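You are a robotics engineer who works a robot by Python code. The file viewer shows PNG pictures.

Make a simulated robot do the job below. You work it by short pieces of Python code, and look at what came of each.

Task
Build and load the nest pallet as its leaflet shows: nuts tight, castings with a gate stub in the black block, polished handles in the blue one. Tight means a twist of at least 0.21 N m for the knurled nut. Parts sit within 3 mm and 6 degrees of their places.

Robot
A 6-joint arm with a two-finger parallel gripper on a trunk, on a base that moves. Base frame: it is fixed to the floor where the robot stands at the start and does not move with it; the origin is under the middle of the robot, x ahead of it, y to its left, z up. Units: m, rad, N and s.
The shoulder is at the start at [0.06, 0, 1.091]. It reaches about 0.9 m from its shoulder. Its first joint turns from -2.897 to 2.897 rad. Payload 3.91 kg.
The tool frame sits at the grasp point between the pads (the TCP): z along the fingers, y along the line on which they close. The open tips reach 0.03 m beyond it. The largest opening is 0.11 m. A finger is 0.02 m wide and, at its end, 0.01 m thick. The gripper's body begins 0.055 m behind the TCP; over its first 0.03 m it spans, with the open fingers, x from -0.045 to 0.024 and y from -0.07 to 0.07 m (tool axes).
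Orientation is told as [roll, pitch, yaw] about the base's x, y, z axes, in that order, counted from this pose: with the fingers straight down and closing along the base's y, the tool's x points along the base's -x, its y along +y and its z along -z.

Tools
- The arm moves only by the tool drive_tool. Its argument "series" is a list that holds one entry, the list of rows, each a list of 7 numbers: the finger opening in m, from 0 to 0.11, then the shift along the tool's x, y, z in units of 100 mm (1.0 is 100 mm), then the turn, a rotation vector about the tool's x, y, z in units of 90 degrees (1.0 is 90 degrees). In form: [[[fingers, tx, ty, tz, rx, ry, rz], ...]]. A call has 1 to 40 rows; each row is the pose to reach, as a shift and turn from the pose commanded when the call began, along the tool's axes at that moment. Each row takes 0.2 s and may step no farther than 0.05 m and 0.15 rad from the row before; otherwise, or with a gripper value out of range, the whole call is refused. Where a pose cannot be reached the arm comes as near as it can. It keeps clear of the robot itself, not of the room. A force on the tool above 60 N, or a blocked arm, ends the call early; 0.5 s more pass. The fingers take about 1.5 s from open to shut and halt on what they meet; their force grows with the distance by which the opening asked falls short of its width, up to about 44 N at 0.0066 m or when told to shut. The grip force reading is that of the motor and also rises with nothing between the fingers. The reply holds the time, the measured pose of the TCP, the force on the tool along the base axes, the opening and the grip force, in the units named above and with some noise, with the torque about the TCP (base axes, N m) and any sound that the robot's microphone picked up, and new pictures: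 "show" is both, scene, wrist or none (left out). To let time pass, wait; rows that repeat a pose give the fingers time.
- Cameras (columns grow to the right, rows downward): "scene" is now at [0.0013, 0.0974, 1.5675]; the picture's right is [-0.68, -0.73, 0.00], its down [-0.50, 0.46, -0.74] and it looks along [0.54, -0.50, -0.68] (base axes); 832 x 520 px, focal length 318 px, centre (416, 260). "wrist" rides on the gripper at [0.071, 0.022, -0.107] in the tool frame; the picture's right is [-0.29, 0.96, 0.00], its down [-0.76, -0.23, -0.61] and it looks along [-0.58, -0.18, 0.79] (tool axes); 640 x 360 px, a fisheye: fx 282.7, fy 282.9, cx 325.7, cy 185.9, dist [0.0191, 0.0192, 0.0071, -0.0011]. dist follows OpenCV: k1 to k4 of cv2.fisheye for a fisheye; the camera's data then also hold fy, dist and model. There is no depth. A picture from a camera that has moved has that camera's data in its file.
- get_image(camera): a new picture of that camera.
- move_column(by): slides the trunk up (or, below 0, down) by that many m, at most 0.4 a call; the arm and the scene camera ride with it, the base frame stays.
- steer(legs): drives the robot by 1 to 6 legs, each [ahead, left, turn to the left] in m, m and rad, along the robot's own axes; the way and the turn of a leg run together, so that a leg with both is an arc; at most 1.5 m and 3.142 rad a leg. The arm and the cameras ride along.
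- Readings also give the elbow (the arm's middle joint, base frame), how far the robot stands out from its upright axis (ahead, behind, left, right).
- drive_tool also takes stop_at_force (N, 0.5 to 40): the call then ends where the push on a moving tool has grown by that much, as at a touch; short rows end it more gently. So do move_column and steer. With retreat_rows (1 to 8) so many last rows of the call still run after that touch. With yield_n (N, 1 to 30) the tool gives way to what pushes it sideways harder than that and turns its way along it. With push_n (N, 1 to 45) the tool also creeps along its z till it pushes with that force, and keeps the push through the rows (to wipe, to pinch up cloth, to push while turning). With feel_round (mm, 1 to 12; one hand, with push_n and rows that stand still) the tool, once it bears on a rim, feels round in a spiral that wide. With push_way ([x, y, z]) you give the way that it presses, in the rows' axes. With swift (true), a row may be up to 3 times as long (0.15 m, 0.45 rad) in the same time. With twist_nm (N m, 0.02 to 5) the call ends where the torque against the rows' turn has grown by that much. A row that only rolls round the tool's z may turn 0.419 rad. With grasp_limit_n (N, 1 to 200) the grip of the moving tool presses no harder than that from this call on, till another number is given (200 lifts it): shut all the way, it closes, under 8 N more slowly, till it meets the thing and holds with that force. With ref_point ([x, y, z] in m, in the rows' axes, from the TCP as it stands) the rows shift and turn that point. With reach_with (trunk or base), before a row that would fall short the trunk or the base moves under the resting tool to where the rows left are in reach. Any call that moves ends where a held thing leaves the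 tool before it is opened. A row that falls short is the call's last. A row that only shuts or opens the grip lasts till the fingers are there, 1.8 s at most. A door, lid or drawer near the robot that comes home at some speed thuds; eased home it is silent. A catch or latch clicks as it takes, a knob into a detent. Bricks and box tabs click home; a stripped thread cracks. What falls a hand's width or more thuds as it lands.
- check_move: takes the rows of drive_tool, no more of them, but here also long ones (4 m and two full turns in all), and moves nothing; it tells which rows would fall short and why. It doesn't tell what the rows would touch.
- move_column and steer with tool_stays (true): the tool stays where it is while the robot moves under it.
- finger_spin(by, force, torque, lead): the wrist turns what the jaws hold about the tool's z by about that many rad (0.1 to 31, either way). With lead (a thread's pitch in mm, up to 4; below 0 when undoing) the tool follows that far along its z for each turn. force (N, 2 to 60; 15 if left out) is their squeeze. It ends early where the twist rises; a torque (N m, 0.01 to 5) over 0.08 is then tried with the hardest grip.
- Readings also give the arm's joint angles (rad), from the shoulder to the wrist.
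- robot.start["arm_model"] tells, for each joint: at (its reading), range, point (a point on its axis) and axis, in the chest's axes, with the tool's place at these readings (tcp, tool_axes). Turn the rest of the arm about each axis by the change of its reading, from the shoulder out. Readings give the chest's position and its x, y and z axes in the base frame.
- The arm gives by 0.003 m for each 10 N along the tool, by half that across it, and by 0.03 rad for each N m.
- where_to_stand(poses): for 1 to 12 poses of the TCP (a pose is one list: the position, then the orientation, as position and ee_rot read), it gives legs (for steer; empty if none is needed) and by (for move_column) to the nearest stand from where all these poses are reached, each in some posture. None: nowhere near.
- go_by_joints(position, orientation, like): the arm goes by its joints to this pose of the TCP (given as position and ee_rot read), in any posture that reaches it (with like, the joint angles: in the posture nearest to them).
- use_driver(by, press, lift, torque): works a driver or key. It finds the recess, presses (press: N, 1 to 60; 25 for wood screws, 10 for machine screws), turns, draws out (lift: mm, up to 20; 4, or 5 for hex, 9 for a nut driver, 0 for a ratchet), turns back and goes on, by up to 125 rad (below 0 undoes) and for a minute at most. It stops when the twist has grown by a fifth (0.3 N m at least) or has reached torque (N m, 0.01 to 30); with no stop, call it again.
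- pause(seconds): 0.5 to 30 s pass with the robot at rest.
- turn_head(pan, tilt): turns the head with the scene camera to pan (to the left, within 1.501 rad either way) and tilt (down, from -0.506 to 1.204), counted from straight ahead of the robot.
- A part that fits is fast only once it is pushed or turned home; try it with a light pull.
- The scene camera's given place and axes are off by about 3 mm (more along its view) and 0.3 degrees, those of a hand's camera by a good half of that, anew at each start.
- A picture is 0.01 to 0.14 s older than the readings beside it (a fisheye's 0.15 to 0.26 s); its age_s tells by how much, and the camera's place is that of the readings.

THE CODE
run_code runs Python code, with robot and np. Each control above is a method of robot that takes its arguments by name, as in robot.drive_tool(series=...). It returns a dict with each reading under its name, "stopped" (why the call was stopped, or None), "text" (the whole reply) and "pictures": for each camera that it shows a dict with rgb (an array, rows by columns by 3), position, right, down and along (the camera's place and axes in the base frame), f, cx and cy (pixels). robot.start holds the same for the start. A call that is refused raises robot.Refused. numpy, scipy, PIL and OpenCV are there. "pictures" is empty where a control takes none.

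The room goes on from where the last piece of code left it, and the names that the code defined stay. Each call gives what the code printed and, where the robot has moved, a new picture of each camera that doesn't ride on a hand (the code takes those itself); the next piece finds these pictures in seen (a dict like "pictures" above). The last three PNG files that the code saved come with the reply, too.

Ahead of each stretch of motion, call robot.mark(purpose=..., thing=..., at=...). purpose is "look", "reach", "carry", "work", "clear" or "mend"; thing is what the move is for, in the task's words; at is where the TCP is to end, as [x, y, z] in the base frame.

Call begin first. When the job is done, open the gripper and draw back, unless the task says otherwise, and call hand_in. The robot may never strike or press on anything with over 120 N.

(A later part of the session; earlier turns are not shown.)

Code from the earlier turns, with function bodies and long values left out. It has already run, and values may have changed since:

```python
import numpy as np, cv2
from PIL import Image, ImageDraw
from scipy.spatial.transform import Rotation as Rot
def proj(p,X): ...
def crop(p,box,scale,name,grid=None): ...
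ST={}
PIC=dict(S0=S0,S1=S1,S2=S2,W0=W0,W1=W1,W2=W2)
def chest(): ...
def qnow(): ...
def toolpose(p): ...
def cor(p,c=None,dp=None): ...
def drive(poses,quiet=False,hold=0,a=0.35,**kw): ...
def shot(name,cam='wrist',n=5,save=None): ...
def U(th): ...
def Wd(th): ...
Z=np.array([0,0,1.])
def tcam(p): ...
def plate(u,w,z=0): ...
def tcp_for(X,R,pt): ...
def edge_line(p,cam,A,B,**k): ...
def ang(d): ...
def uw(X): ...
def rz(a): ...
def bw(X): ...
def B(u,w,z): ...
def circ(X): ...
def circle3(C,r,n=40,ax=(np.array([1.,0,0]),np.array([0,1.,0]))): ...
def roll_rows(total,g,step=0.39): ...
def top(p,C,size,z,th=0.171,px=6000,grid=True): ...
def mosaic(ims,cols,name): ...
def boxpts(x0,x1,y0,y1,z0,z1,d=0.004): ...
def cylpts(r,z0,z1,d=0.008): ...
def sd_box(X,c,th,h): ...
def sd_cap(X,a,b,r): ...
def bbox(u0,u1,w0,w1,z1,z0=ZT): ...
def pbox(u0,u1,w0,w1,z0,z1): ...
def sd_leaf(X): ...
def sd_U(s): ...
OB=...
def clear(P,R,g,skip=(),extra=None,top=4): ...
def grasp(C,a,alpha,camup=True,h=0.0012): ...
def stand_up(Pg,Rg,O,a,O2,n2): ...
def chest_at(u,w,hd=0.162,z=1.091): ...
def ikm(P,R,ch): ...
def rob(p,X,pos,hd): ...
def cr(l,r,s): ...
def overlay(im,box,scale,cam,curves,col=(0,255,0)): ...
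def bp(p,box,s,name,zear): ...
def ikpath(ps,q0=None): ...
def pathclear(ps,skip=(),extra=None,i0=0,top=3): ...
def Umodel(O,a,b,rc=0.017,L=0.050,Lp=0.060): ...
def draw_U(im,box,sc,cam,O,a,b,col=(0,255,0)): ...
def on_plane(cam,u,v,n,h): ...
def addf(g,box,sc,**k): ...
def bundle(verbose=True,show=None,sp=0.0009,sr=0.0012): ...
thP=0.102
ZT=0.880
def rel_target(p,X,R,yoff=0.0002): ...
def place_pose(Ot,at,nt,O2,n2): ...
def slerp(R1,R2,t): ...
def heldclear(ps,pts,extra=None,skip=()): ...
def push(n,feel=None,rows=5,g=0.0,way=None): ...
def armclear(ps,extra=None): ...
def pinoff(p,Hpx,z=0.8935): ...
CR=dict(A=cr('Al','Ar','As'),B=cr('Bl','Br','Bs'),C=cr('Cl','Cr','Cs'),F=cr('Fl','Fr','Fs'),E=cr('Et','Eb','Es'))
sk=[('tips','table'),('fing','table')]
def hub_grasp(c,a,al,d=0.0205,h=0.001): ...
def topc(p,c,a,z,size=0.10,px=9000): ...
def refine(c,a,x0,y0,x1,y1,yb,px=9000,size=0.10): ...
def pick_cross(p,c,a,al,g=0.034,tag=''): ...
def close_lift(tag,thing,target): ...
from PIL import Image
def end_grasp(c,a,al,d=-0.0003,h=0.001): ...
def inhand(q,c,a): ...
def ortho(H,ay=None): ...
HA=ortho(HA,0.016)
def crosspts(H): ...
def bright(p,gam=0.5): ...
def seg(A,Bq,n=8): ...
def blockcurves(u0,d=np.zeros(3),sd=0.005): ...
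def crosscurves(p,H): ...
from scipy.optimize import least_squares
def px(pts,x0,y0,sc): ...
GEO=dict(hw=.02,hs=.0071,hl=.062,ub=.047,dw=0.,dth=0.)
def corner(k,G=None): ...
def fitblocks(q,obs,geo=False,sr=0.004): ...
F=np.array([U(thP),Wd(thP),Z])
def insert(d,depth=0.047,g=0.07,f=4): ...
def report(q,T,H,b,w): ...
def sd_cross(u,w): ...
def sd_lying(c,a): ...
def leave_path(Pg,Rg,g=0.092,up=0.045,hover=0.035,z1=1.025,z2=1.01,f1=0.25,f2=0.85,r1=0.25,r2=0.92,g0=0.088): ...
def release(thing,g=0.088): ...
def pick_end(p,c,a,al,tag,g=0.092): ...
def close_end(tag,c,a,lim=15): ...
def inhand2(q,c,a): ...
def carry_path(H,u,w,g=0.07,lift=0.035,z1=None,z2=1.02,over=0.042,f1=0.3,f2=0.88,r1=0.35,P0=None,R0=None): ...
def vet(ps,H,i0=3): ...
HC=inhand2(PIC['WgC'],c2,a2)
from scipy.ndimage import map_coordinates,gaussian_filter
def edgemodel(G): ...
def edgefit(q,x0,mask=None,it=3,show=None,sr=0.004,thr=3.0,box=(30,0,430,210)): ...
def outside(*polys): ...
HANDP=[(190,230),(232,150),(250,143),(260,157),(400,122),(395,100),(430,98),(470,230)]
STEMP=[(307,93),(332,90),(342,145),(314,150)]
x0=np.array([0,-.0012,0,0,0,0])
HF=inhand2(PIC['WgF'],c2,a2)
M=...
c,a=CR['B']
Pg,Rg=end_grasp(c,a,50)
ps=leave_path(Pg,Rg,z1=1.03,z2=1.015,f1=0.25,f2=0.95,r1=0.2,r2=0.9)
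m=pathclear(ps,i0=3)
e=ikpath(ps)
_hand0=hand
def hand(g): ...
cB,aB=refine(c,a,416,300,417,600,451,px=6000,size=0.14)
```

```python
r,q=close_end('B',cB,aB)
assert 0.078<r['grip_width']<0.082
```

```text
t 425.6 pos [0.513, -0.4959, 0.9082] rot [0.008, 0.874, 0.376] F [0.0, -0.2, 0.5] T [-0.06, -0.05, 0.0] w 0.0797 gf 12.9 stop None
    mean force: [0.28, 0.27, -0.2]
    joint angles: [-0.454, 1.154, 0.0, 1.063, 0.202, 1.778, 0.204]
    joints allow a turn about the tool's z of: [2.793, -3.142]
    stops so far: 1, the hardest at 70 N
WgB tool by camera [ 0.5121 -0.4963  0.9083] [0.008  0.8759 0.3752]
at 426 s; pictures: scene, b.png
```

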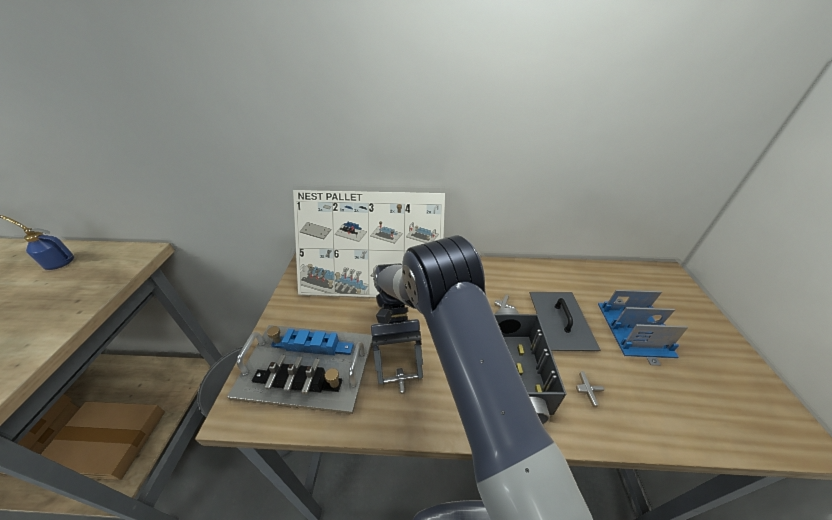

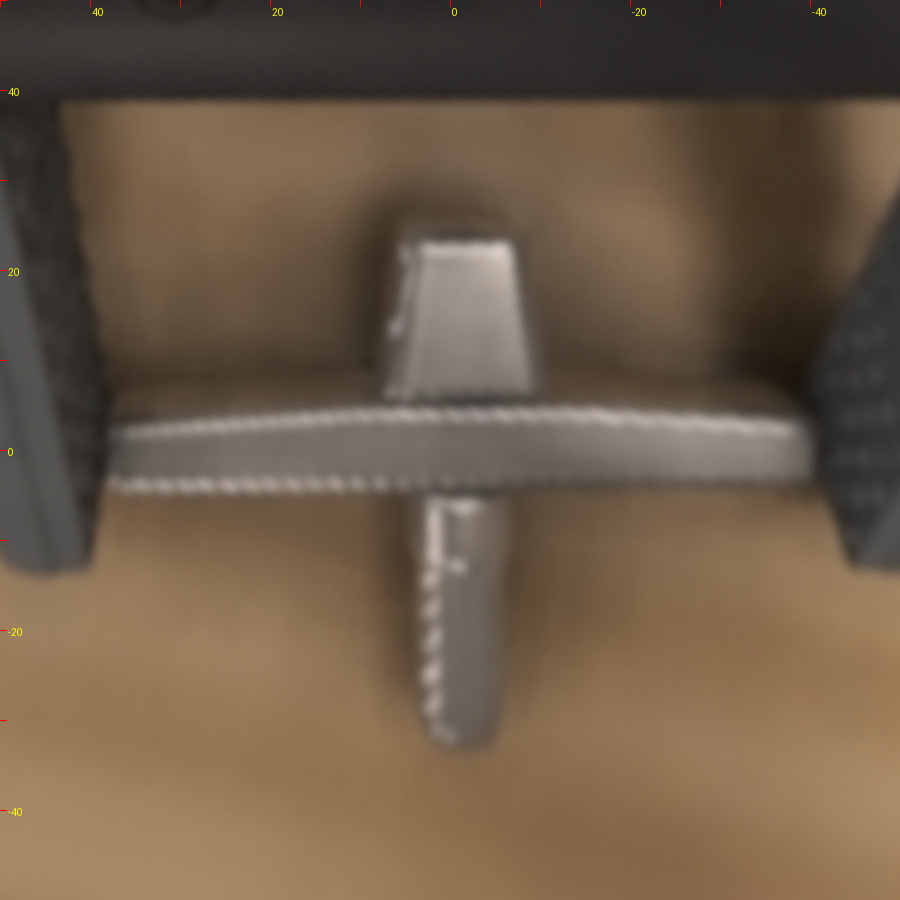

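```python
c2,a2=refine(cB,aB,461,300,464,730,492,px=9000,size=0.10)
HB=inhand2(PIC['WgB'],c2,a2); HB=(HB[0]-0.0004*HB[2],HB[1],HB[2]); print(HB); del OB['xB']
ps,Pp,Rp=carry_path(HB,.0466,.038,lift=0.07,z1=1.03,z2=1.03,f1=0.25,f2=0.88,r1=0.4,over=0.043)
if vet(ps,HB):
    robot.mark(purpose='carry',thing='polished handle',at=list(map(float,Pp)))
    r=drive(ps,hold=2,grasp_limit_n=40)
    q=shot('WB2',n=6); qc=cor(q); box=(200,0,600,210); sc=4
    im=crop(bright(q),box,sc,'b.png',10)
    overlay(im,box,sc,qc,[seg(corner(a_),corner(b_)) for a_,b_ in edgemodel(GEO)]); overlay(im,box,sc,qc,crosscurves(q,HB),(255,0,0)); im.save('b.png')
```

```text
bench by touch 0.8810119423852922
(array([-0.0058,  0.0004,  0.0269]), array([ 0.6403, -0.0068,  0.7681]), array([ 0.7681,  0.0051, -0.6403]))
22 rows
clear [(0.0273, 'tips', 'pA', 21), (0.034, 'tips', 'pC', 21), (0.0363, 'fing', 'UR', 3)]
held [(0.0095, 'blue', 18), (0.0203, 'blue', 17), (0.0255, 'UR', 9), (0.03, 'nutB', 18)]
ik err 0.0 min [-0.68  0.7   1.06  0.19  0.69 -1.41] max [-0.46  1.16  1.34  0.84  1.88  0.23] max step 0.18
arm [(0.0906, 'leaf', 0), (0.0925, 'leaf', 1)]
t 430.6 pos [0.5275, -0.2548, 0.9908] rot [0.005, -0.693, 1.67] F [0.8, -0.1, -1.5] T [-0.01, 0.01, 0.0] w 0.0792 gf 41.7 stop None
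    mean force: [0.04, 0.36, -1.02]
    joint angles: [-0.675, 0.848, 0.0, 1.286, 0.845, 0.686, -1.414]
    joints allow a turn about the tool's z of: [4.363, -1.571]
    stops so far: 1, the hardest at 70 N
WB2 tool by camera [ 0.5285 -0.2542  0.9903] [ 0.0067 -0.6911  1.6695]
at 431 s; pictures: scene, b.png
```

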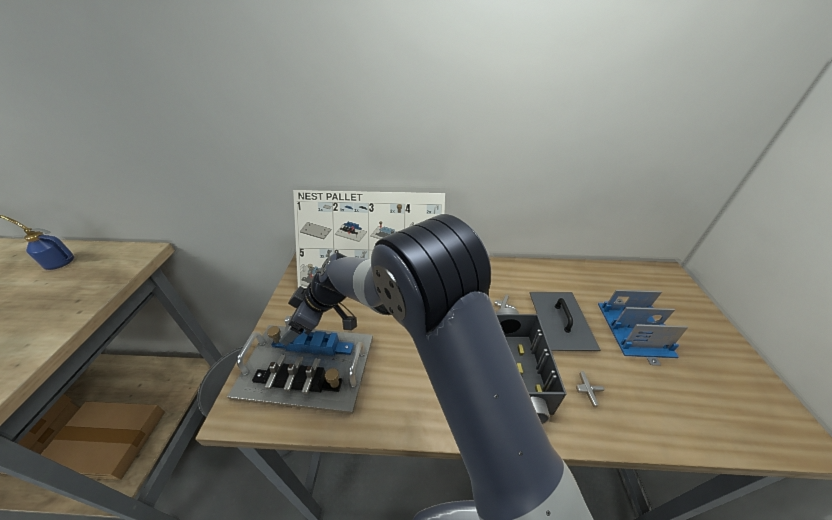

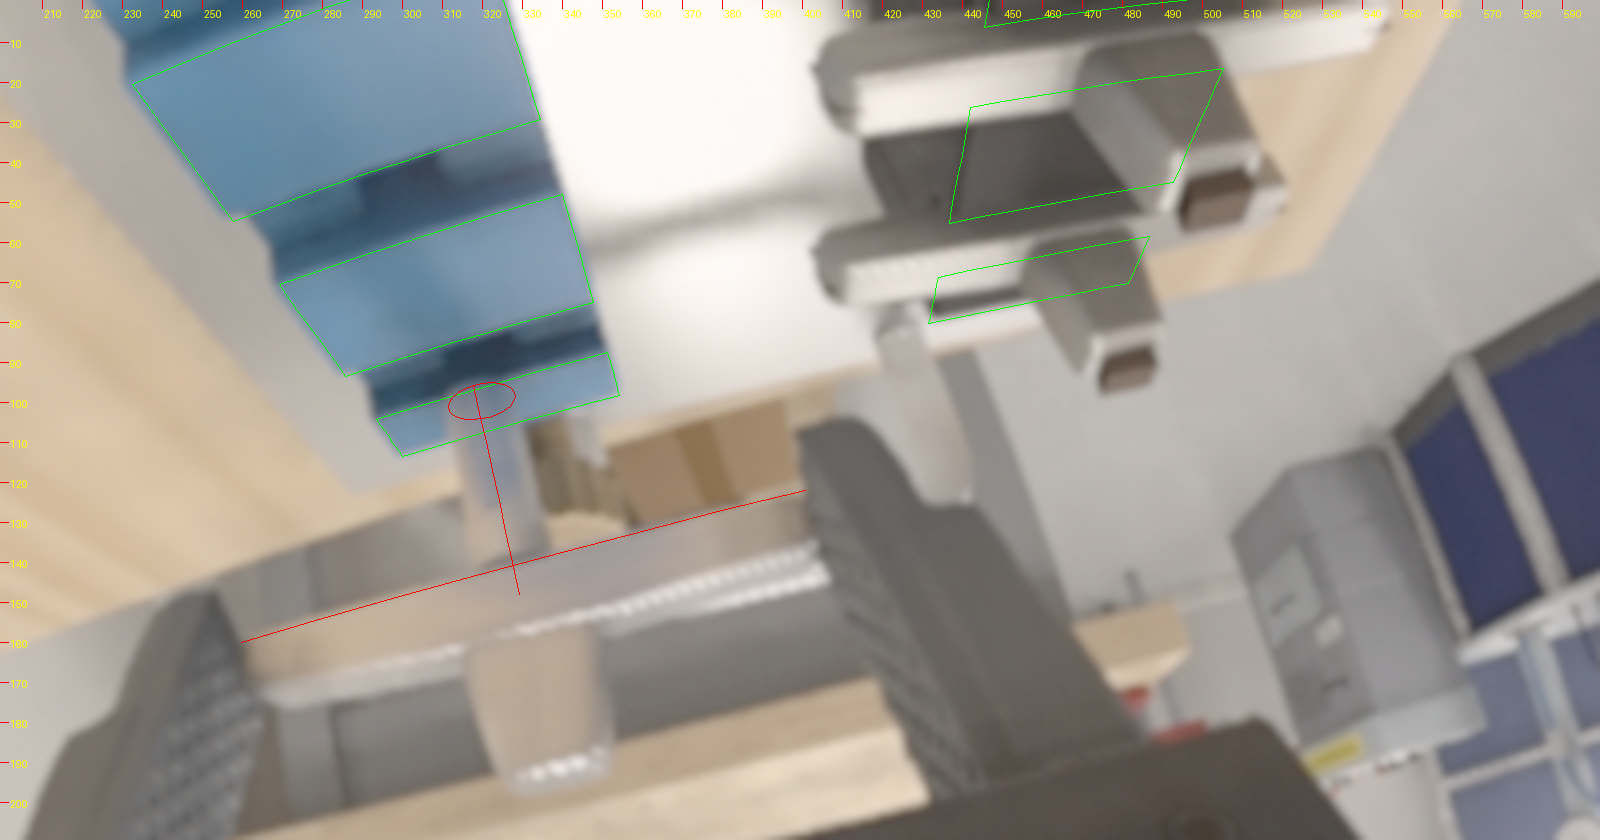

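```python
MB=outside([(380,0),(640,0),(640,360),(380,360)],[(307,91),(332,88),(342,145),(314,150)])
q=PIC['WB2']; T_,x_=edgefit(q,np.array([0,-.001,0,0,0,0]),MB,show='b.png',box=(200,0,600,210)); e=report(q,T_,HB,1,.04)
print('commanded',ps[-1][0],'est',ST['P'])
qc=cor(q); box=(390,0,470,100); sc=10
im=crop(bright(q,.8),box,sc,'a.png',10)
for w in (.04,0):
    ue=-.0466+.04
    pts=[T_(plate(ue,w+.0006+b,z)) for b,z in((-.005,.0315),(.005,.0315),(.005,.039),(-.005,.039),(-.005,.0315))]
    overlay(im,box,sc,qc,[np.array(pts)])
im.save('a.png')
```

```text
n 152 shift [-0.0001 -0.0035  0.0026] rot [-0.0112 -0.0011 -0.0005] rms 0.3565269893756207 sd [0.     0.0002 0.0002 0.0021 0.002  0.0013]
tip - pocket (u,w,z) [ 0.0008 -0.0001  0.0068] O [0.0008 0.0001 0.0398] stem dir [ 0.0017 -0.0039 -1.    ] n [-0.0041 -1.      0.0039]
commanded [ 0.528  -0.2523  0.9907] est [ 0.5278 -0.2532  0.9907]
at 431 s; pictures: b.png, a.png
```

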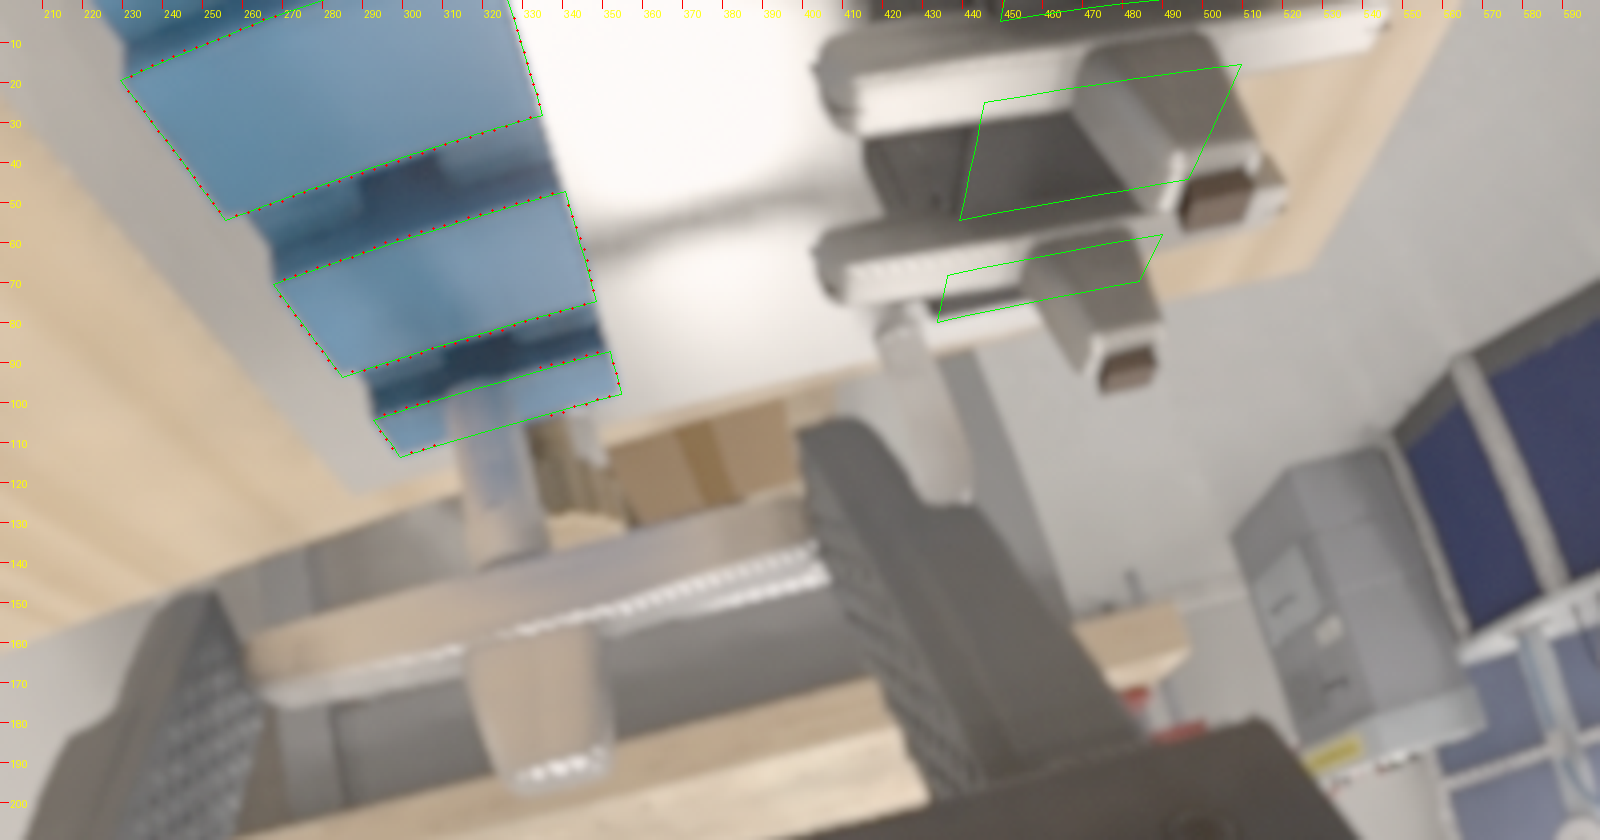

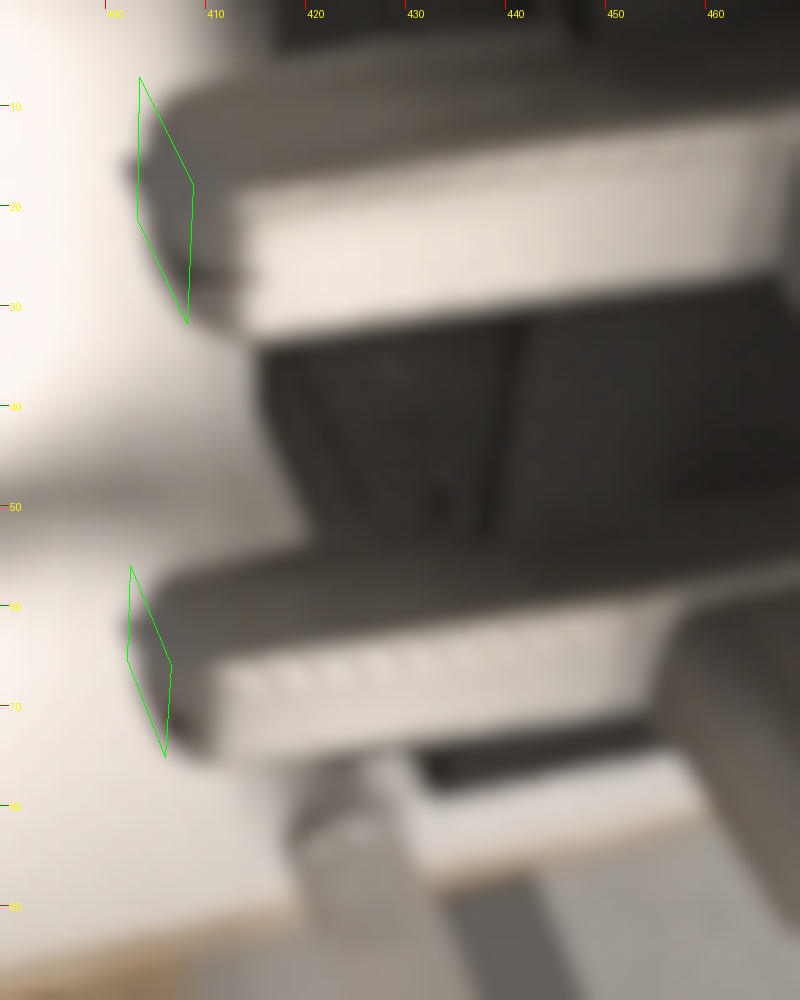

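```python
MASKS={'WA6':outside(HANDP,STEMP),'WA7':outside(HANDP,[(260,150),(400,120),(400,200),(260,200)]),
 'WC2':outside(HANDP,STEMP,[(205,0),(305,0),(295,20),(260,32),(230,30)],[(275,118),(390,92),(390,140),(275,150)]),
 'WC3':outside(HANDP,[(205,0),(320,0),(332,80),(300,112),(260,119),(225,112),(205,85)],[(260,158),(400,124),(400,220),(260,220)]),
 'WF2':outside([(215,230),(230,160),(240,146),(254,145),(260,160),(400,122),(395,100),(430,98),(470,230)],[(307,95),(332,93),(342,145),(314,150)],[(250,0),(305,0),(326,60),(310,82),(280,89),(255,75)],[(270,122),(382,92),(385,140),(275,160)]),
 'WF3':M,'WB2':MB}
def edgeobs(q,mask,x):
    qc=cor(q); c0=plate(0,0,.0375); img=gaussian_filter(q['rgb'].astype(float),(0.6,0.6,0))
    Tf=lambda x,X:c0+(X-c0)@Rot.from_rotvec(x[3:6]).as_matrix().T+x[:3]
    K=[];X=[];D=[]
    for k0,k1 in edgemodel(GEO):
        A,Bq=corner(k0),corner(k1); L=np.linalg.norm(proj(qc,A)-proj(qc,Bq)); n=max(int(L/3),2)
        for t in np.linspace(min(.5,3/L),max(.5,1-3/L),n): X.append(A+(Bq-A)*t); D.append((Bq-A)/np.linalg.norm(Bq-A)); K.append(k0+k1+(t,))
    X=np.array(X);D=np.array(D);K=np.array(K)
    uv=proj(qc,Tf(x,X)); t=proj(qc,Tf(x,X+1e-4*D))-uv; t/=np.linalg.norm(t,axis=1)[:,None]; n=np.c_[-t[:,1],t[:,0]]
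    s=np.arange(-1.8,1.81,.1)
    f=lambda o:np.stack([map_coordinates(img[...,c],[uv[:,1,None]+n[:,1,None]*(s+o),uv[:,0,None]+n[:,0,None]*(s+o)],order=3,mode='nearest') for c in range(3)],-1)
    df=f(.5)-f(-.5); gr=np.linalg.norm(df,axis=-1); j=gr.argmax(1)
    ok=(j>0)&(j<len(s)-1)&(gr.max(1)>3)&(uv[:,1]>3)&(uv[:,0]>40)&mask(uv)
    sg=np.sign(df.sum(-1)[np.arange(len(j)),j])
    return dict(qc=qc,K=K[ok],tg=(uv+n*s[j][:,None])[ok],n=n[ok],sg=sg[ok])
GK=['hw','hs','hl','ub','dw','pitch','bias','rise']; G0=np.array([.0195,.0071,.0615,.0466,0,.04,0,0])
def mpts(K,g):
    hw,hs,hl,ub,dw,pt=g[:6]; W=np.array([-hl,-pt-hs,-pt+hs,-hs,hs,pt-hs,pt+hs,hl])
    f=lambda b,s,i:np.c_[b*ub+s*hw,W[i.astype(int)]+b*dw,np.full(len(b),.0375)]
    L=f(K[:,0],K[:,1],K[:,2])*(1-K[:,6:7])+f(K[:,3],K[:,4],K[:,5])*K[:,6:7]
    L[:,2]+=g[7]*(K[:,2]==K[:,5])*0
    return plate(0,0,0)+L@F
c0=plate(0,0,.0375); Tf=lambda x,X:c0+(X-c0)@Rot.from_rotvec(x[3:6]).as_matrix().T+x[:3]
EO={}
import io,contextlib
def addpic(nm,mask,x0_=x0):
    with contextlib.redirect_stdout(io.StringIO()): _,x_=edgefit(PIC[nm],x0_,mask)
    EO[nm]=edgeobs(PIC[nm],mask,x_)
for nm,mk in MASKS.items(): addpic(nm,mk,np.array([-.001,-.003,.001,0,0,0]) if nm=='WF3' else x0)
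def bundle(extra=()):
    nms=list(EO); n=len(nms)
    def res(v):
        g=G0+v[:8]; cm=v[8:14]; out=[v[:8]/np.array([.002,.002,.002,.002,.002,.0003,1,.001]),cm/.005]
        for i,nm in enumerate(nms):
            d=v[14+6*i:20+6*i]; o=EO[nm]; x=cm+d
            out+=[(((proj(o['qc'],Tf(x,mpts(o['K'],g)))-o['tg'])*o['n']).sum(1)+g[6]*o['sg'])/1.2,d[:3]/.001,d[3:]/.002]
            for nm2,k,u_,v_ in extra:
                if nm2==nm: out.append((proj(o['qc'],Tf(x,mpts(np.array([k+k+(0,)],float),g)))[0]-np.array([u_,v_]))/0.5)
        return np.concatenate(out)
    s=least_squares(res,np.zeros(14+6*n),x_scale=np.r_[np.full(6,1e-3),.3,np.full(7+6*n,1e-3)]); v=s.x; g=G0+v[:8]
    print(dict(zip(GK,g.round(5))),'common',v[8:14],'rms',np.sqrt(np.mean(s.fun**2))*1.2)
    return g,{nm:v[8:14]+v[14+6*i:20+6*i] for i,nm in enumerate(nms)}
def rep2(nm,g,xs,H,b,w):
    Pc,Rc=toolpose(PIC[nm]); O,a,n=H; pk=Tf(xs[nm],plate(b*g[3],w/0.04*g[5]+b*g[4],.0375))
    print(nm,'shift',xs[nm][:3],'tip',F@(Pc+Rc@(O+.033*a)-pk),'O',F@(Pc+Rc@O-pk))
EX=[('WB2',(-1,1,6),432.3,79.2)][:0]+[('WB2',(-1,1,7),432.5,79.0)]
g_,xs=bundle(EX)
HA2=(HA[0]+0.0016*HA[2],HA[1],HA[2])
for nm,H,b,w in (('WA6',HA2,-1,.04),('WA7',HA2,-1,.04),('WC2',HC,-1,0),('WC3',HC,-1,0),('WF2',HF,-1,-.04),('WF3',HF,-1,-.04),('WB2',HB,1,.04)): rep2(nm,g_,xs,H,b,w)
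```

```text
{'hw': np.float64(0.01974), 'hs': np.float64(0.00709), 'hl': np.float64(0.06159), 'ub': np.float64(0.04677), 'dw': np.float64(-0.00064), 'pitch': np.float64(0.04004), 'bias': np.float64(-0.41543), 'rise': np.float64(-0.0)} common [-0.0002 -0.0013  0.0002  0.0007 -0.0008  0.0011] rms 0.34142006300902766
WA6 shift [-0.0011 -0.0013 -0.0002] tip [ 0.0014 -0.0044  0.0081] O [ 0.0015 -0.0043  0.0411]
WA7 shift [-0.0001 -0.0009  0.0011] tip [-0.0001 -0.0002 -0.0337] O [ 0.0001 -0.0002 -0.0007]
WC2 shift [ 0.0009 -0.0015 -0.0004] tip [0.0005 0.0022 0.0052] O [0.0004 0.0024 0.0382]
WC3 shift [-0.0007  0.0001  0.0007] tip [ 0.0003  0.0002 -0.0286] O [0.0002 0.0004 0.0044]
WF2 shift [-0.0006 -0.0028  0.0008] tip [-0.0029 -0.0009  0.0095] O [-0.003  -0.0009  0.0425]
WF3 shift [ 0.0003 -0.0008 -0.001 ] tip [ 0.0001 -0.0014  0.0006] O [ 0.0001 -0.0014  0.0336]
WB2 shift [-0.0001 -0.0018  0.0009] tip [ 0.0007 -0.0019  0.0081] O [ 0.0006 -0.0017  0.0411]
at 431 s; pictures: none, as the robot has not moved
```

```python
GEO.update(hw=float(g_[0]),hs=float(g_[1]),hl=float(g_[2]),ub=float(g_[3]),dw=float(g_[4]),dth=0.)
P0=ST['P']-0.0003*U(thP)+0.0007*Wd(thP); R=ST['R']
r=drive([(P0-h*Z,R,0.07) for h in (0.003,0.007,0.011)],stop_at_force=4,hold=1)
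q=shot('WB3',n=6)
addpic('WB3',MB); g_,xs=bundle(EX); rep2('WB3',g_,xs,HB,1,.04)
box=(200,0,600,210); sc=4; im=crop(bright(q),box,sc,'b.png',10)
overlay(im,box,sc,cor(q),[Tf(xs['WB3'],seg(corner(a_),corner(b_))) for a_,b_ in edgemodel(GEO)]).save('b.png')
```

```text
t 431.5 pos [0.5277, -0.2522, 0.9794] rot [0.008, -0.693, 1.669] F [-0.4, 0.1, -1.6] T [-0.04, -0.03, 0.0] w 0.0792 gf 41.3 stop None
    joint angles: [-0.677, 0.869, 0.0, 1.285, 0.864, 0.672, -1.436]
    joints allow a turn about the tool's z of: [4.363, -1.571]
    stops so far: 1, the hardest at 70 N
WB3 tool by camera [ 0.5288 -0.2514  0.9802] [ 0.0071 -0.6916  1.6699]
{'hw': np.float64(0.01979), 'hs': np.float64(0.00711), 'hl': np.float64(0.06169), 'ub': np.float64(0.04688), 'dw': np.float64(-0.00065), 'pitch': np.float64(0.04008), 'bias': np.float64(-0.41048), 'rise': np.float64(-0.0)} common [-0.     -0.0009 -0.0001  0.0009 -0.0008  0.0013] rms 0.3370596564375216
WB3 shift [ 0.0006 -0.0002 -0.0011] tip [ 0.0003 -0.0006 -0.0001] O [ 0.0003 -0.0005  0.0329]
at 432 s; pictures: scene, b.png
```

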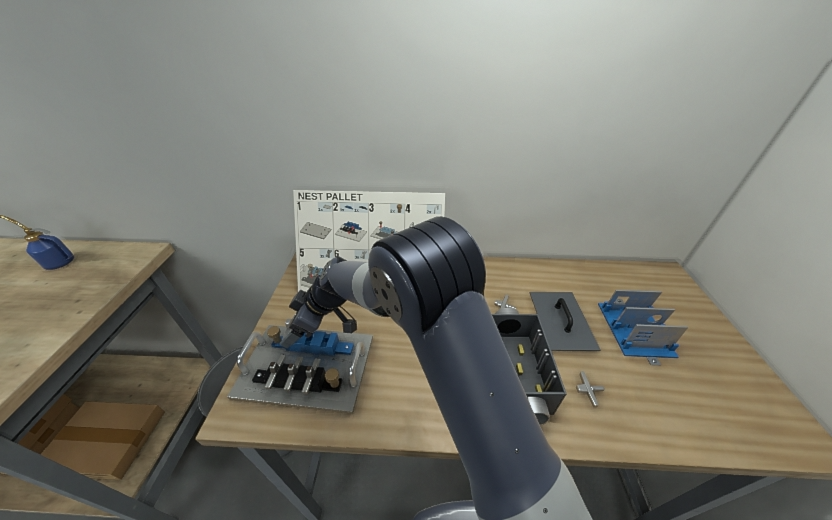

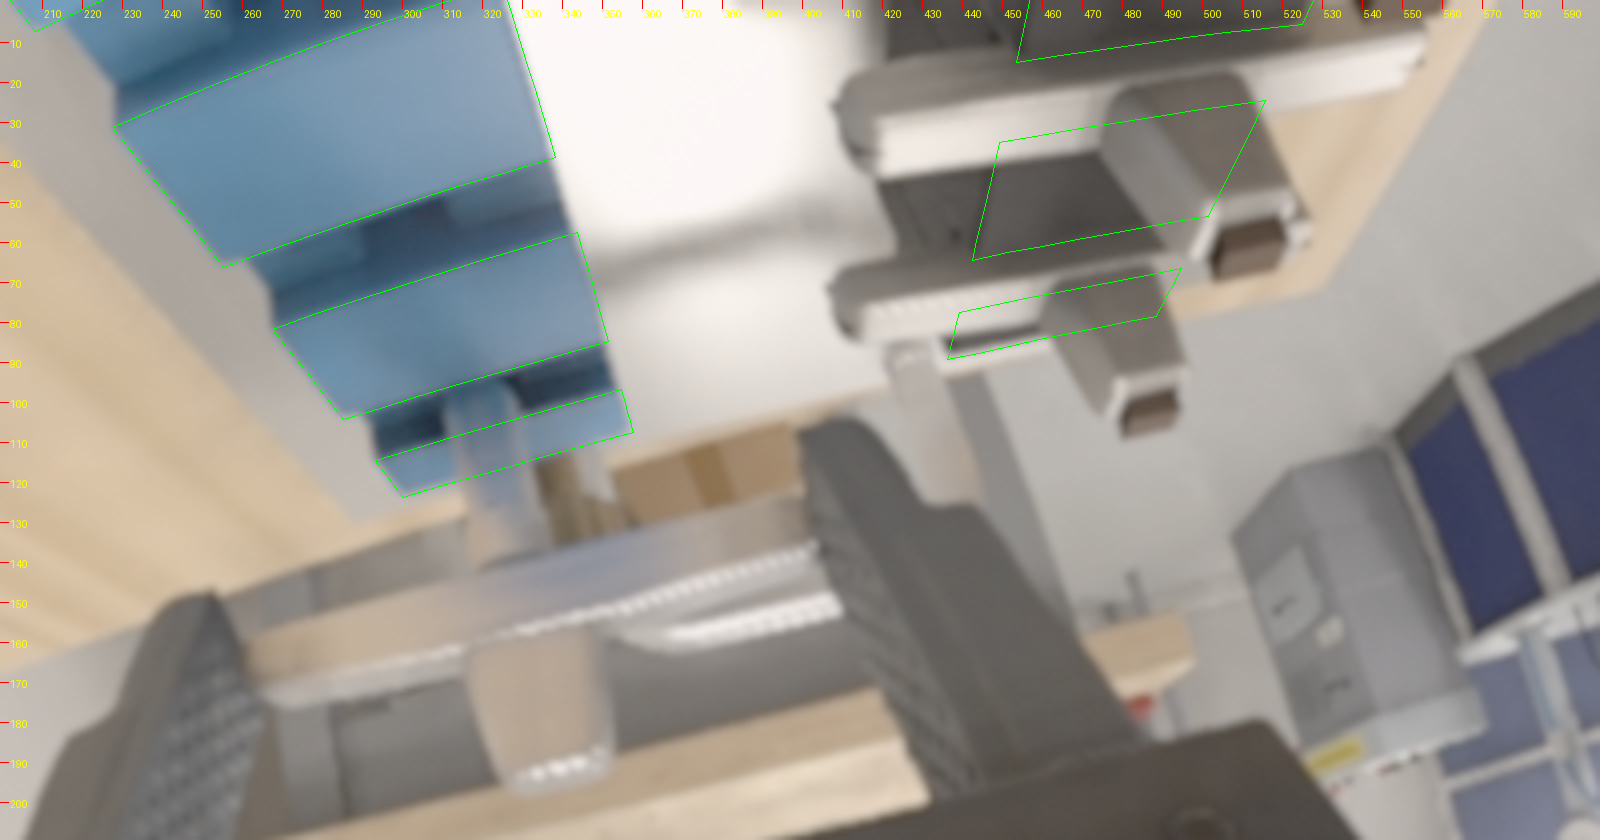

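```python
r=insert(np.zeros(3),depth=0.041)
q=shot('WB4',n=5); crop(bright(q),(200,40,520,220),5,'b.png',10)
print('O above the top',report(q,lambda X:X+np.array([0,-.001,0]),HB,1,.04)[2]+.033)
```

```text
t 433.8 pos [0.527, -0.2519, 0.9533] rot [0.007, -0.692, 1.671] F [0.3, 0.9, -0.7] T [-0.04, -0.03, -0.02] w 0.0792 gf 42.3 stop stopped in row 9: the force on the tool changed by as much as was asked; the commanded pose now lies on the row's line, as far along as the tool got
    joint angles: [-0.677, 0.916, 0.0, 1.293, 0.922, 0.635, -1.51]
    joints allow a turn about the tool's z of: [4.538, -1.396]
    stops so far: 1, the hardest at 70 N
    stopped in row 9: the force on the tool changed by as much as was asked; the commanded pose now lies on the row's line, as far along as the tool got
went down 0.026100000000000012
WB4 tool by camera [ 0.5273 -0.2513  0.9528] [ 0.007  -0.6905  1.6712]
tip - pocket (u,w,z) [-0.0005  0.0005 -0.0285] O [-0.0005  0.0006  0.0045] stem dir [ 0.0015 -0.0044 -1.    ] n [-0.0022 -1.      0.0044]
O above the top 0.004450530623888976
at 434 s; pictures: scene, b.png
```

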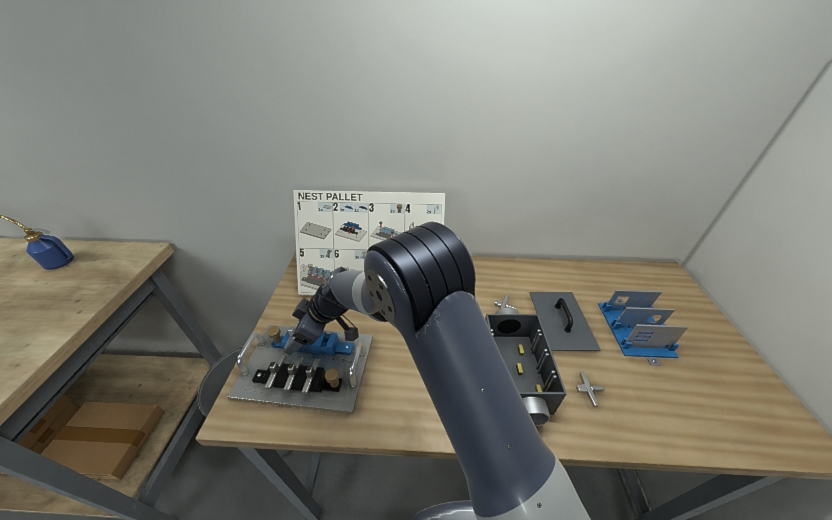

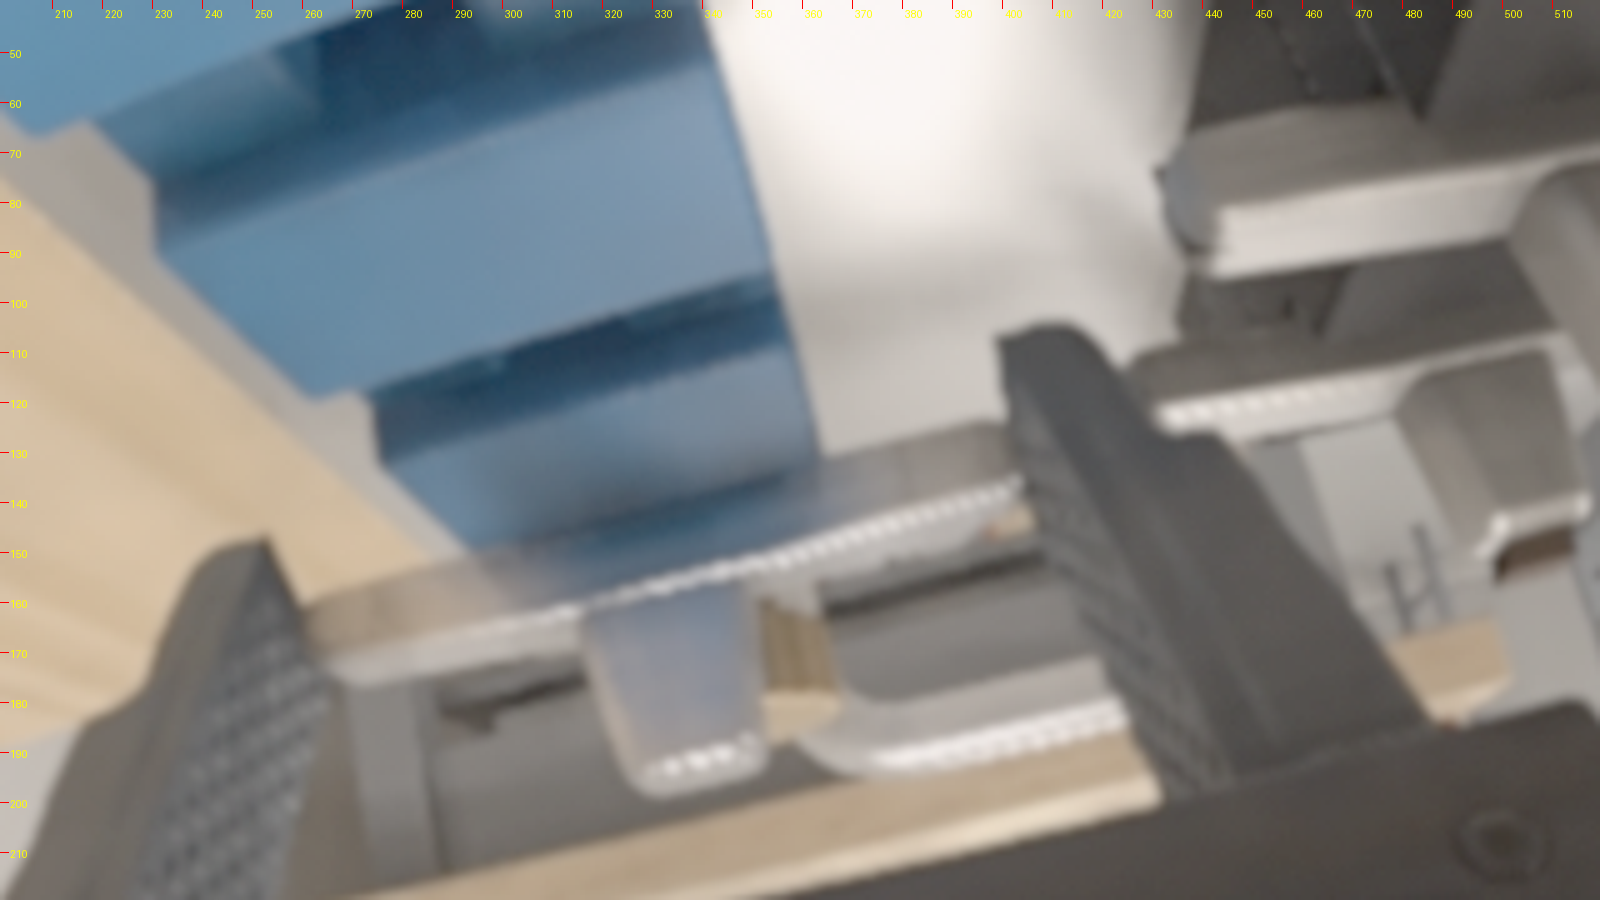

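```python
MB4=outside([(380,0),(640,0),(640,360),(380,360)],[(255,155),(400,120),(400,220),(255,220)])
addpic('WB4',MB4); g_,xs=bundle(EX)
for nm,H,b,w in (('WA7',HA2,-1,.04),('WC3',HC,-1,0),('WF3',HF,-1,-.04),('WB3',HB,1,.04),('WB4',HB,1,.04)): rep2(nm,g_,xs,H,b,w)
box=(230,100,420,190); sc=8
ims=[]
for nm,H in (('WB4',HB),('WC3',HC)):
    q=PIC[nm]; im=crop(bright(q,.7),box,sc,'b.png',10)
    ims.append(overlay(im,box,sc,cor(q),[Tf(xs[nm],seg(corner(a_),corner(b_))) for a_,b_ in edgemodel(GEO)]))
mosaic(ims,1,'b.png')
```

```text
{'hw': np.float64(0.01973), 'hs': np.float64(0.00712), 'hl': np.float64(0.06169), 'ub': np.float64(0.04676), 'dw': np.float64(-0.00066), 'pitch': np.float64(0.04), 'bias': np.float64(-0.41045), 'rise': np.float64(-0.0)} common [-0.0002 -0.0012  0.0002  0.0002 -0.0014  0.0013] rms 0.3595078618392951
WA7 shift [-0.0001 -0.0009  0.001 ] tip [-0.0001 -0.0002 -0.0336] O [ 0.     -0.0002 -0.0006]
WC3 shift [-0.0007  0.0001  0.0007] tip [ 0.0003  0.0001 -0.0285] O [0.0002 0.0003 0.0045]
WF3 shift [ 0.0003 -0.0007 -0.0011] tip [ 0.0001 -0.0015  0.0007] O [ 0.0001 -0.0015  0.0337]
WB3 shift [ 0.0006 -0.0005 -0.0008] tip [ 0.0004 -0.0002 -0.0003] O [ 0.0003 -0.0001  0.0327]
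WB4 shift [-0.0012 -0.0011  0.0014] tip [ 0.0008  0.0004 -0.03  ] O [0.0007 0.0006 0.003 ]
at 434 s; pictures: b.png
```

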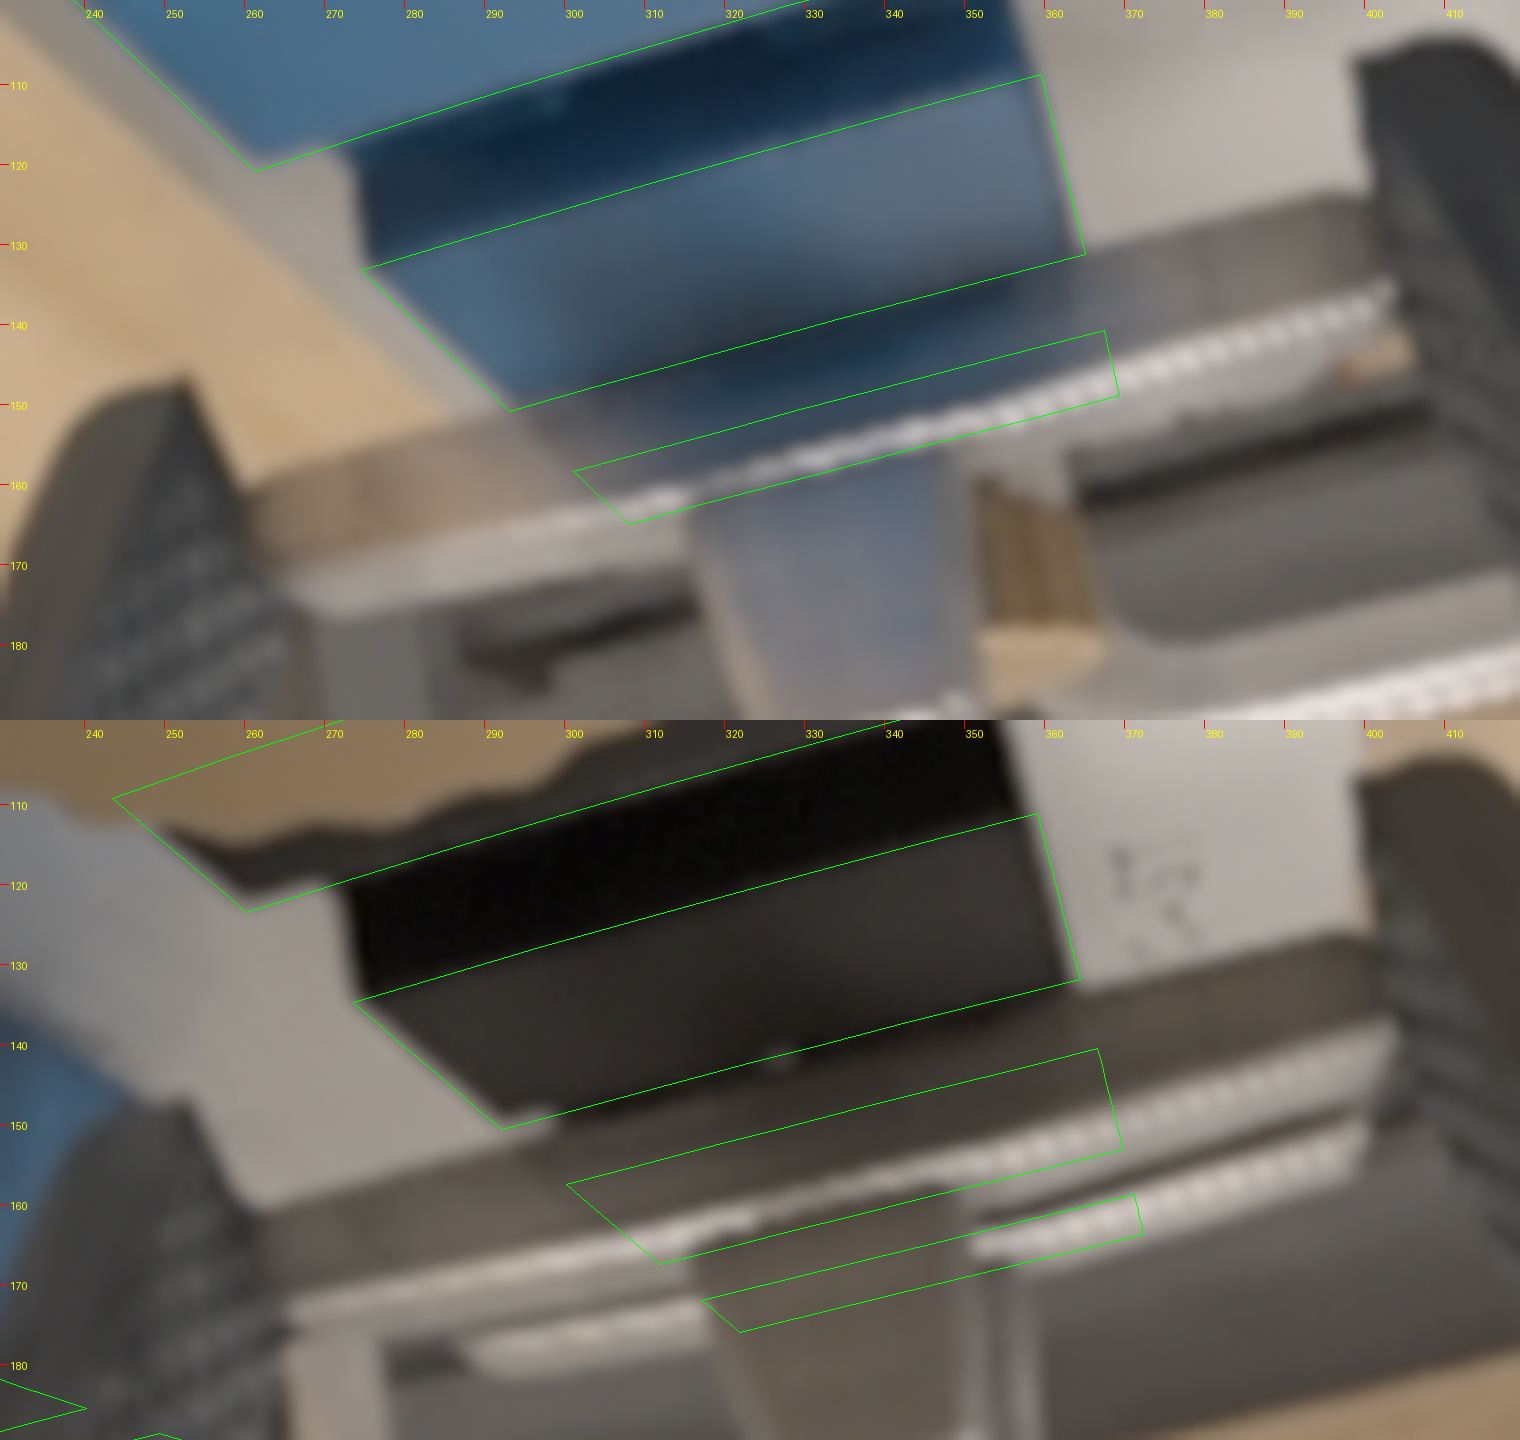

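```python
P0=ST['P']-0.0011*Wd(thP)-0.0003*U(thP); R=ST['R']; z0=ST['mP'][2]
r=drive([(P0+0.0005*Z,R,0.07)]+[(P0-h*Z,R,0.07) for h in (0.002,0.005,0.008,0.011)],stop_at_force=5)
print('went down',z0-ST['mP'][2])
q=shot('WB5',n=5); crop(bright(q),(200,40,520,220),5,'b.png',10)
print('O above the top',report(q,lambda X:X+np.array([0,-.001,0]),HB,1,.04)[2]+.033)
```

```text
t 435.3 pos [0.528, -0.2511, 0.9485] rot [0.007, -0.698, 1.674] F [0.0, 0.7, -0.2] T [0.02, -0.03, -0.03] w 0.0792 gf 41.7 stop stopped in row 5: the force on the tool changed by as much as was asked; the commanded pose now lies on the row's line, as far along as the tool got
    joint angles: [-0.675, 0.927, 0.0, 1.293, 0.939, 0.634, -1.532]
    joints allow a turn about the tool's z of: [4.538, -1.396]
    stops so far: 1, the hardest at 70 N
    stopped in row 5: the force on the tool changed by as much as was asked; the commanded pose now lies on the row's line, as far along as the tool got
went down 0.0048000000000000265
WB5 tool by camera [ 0.5289 -0.2506  0.9478] [ 0.0055 -0.6968  1.6742]
tip - pocket (u,w,z) [ 0.0012  0.0014 -0.0334] O [ 0.0011  0.0013 -0.0004] stem dir [ 0.0026  0.0018 -1.    ] n [-0.0002 -1.     -0.0018]
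O above the top -0.00042329389297893205
at 435 s; pictures: scene, b.png
```

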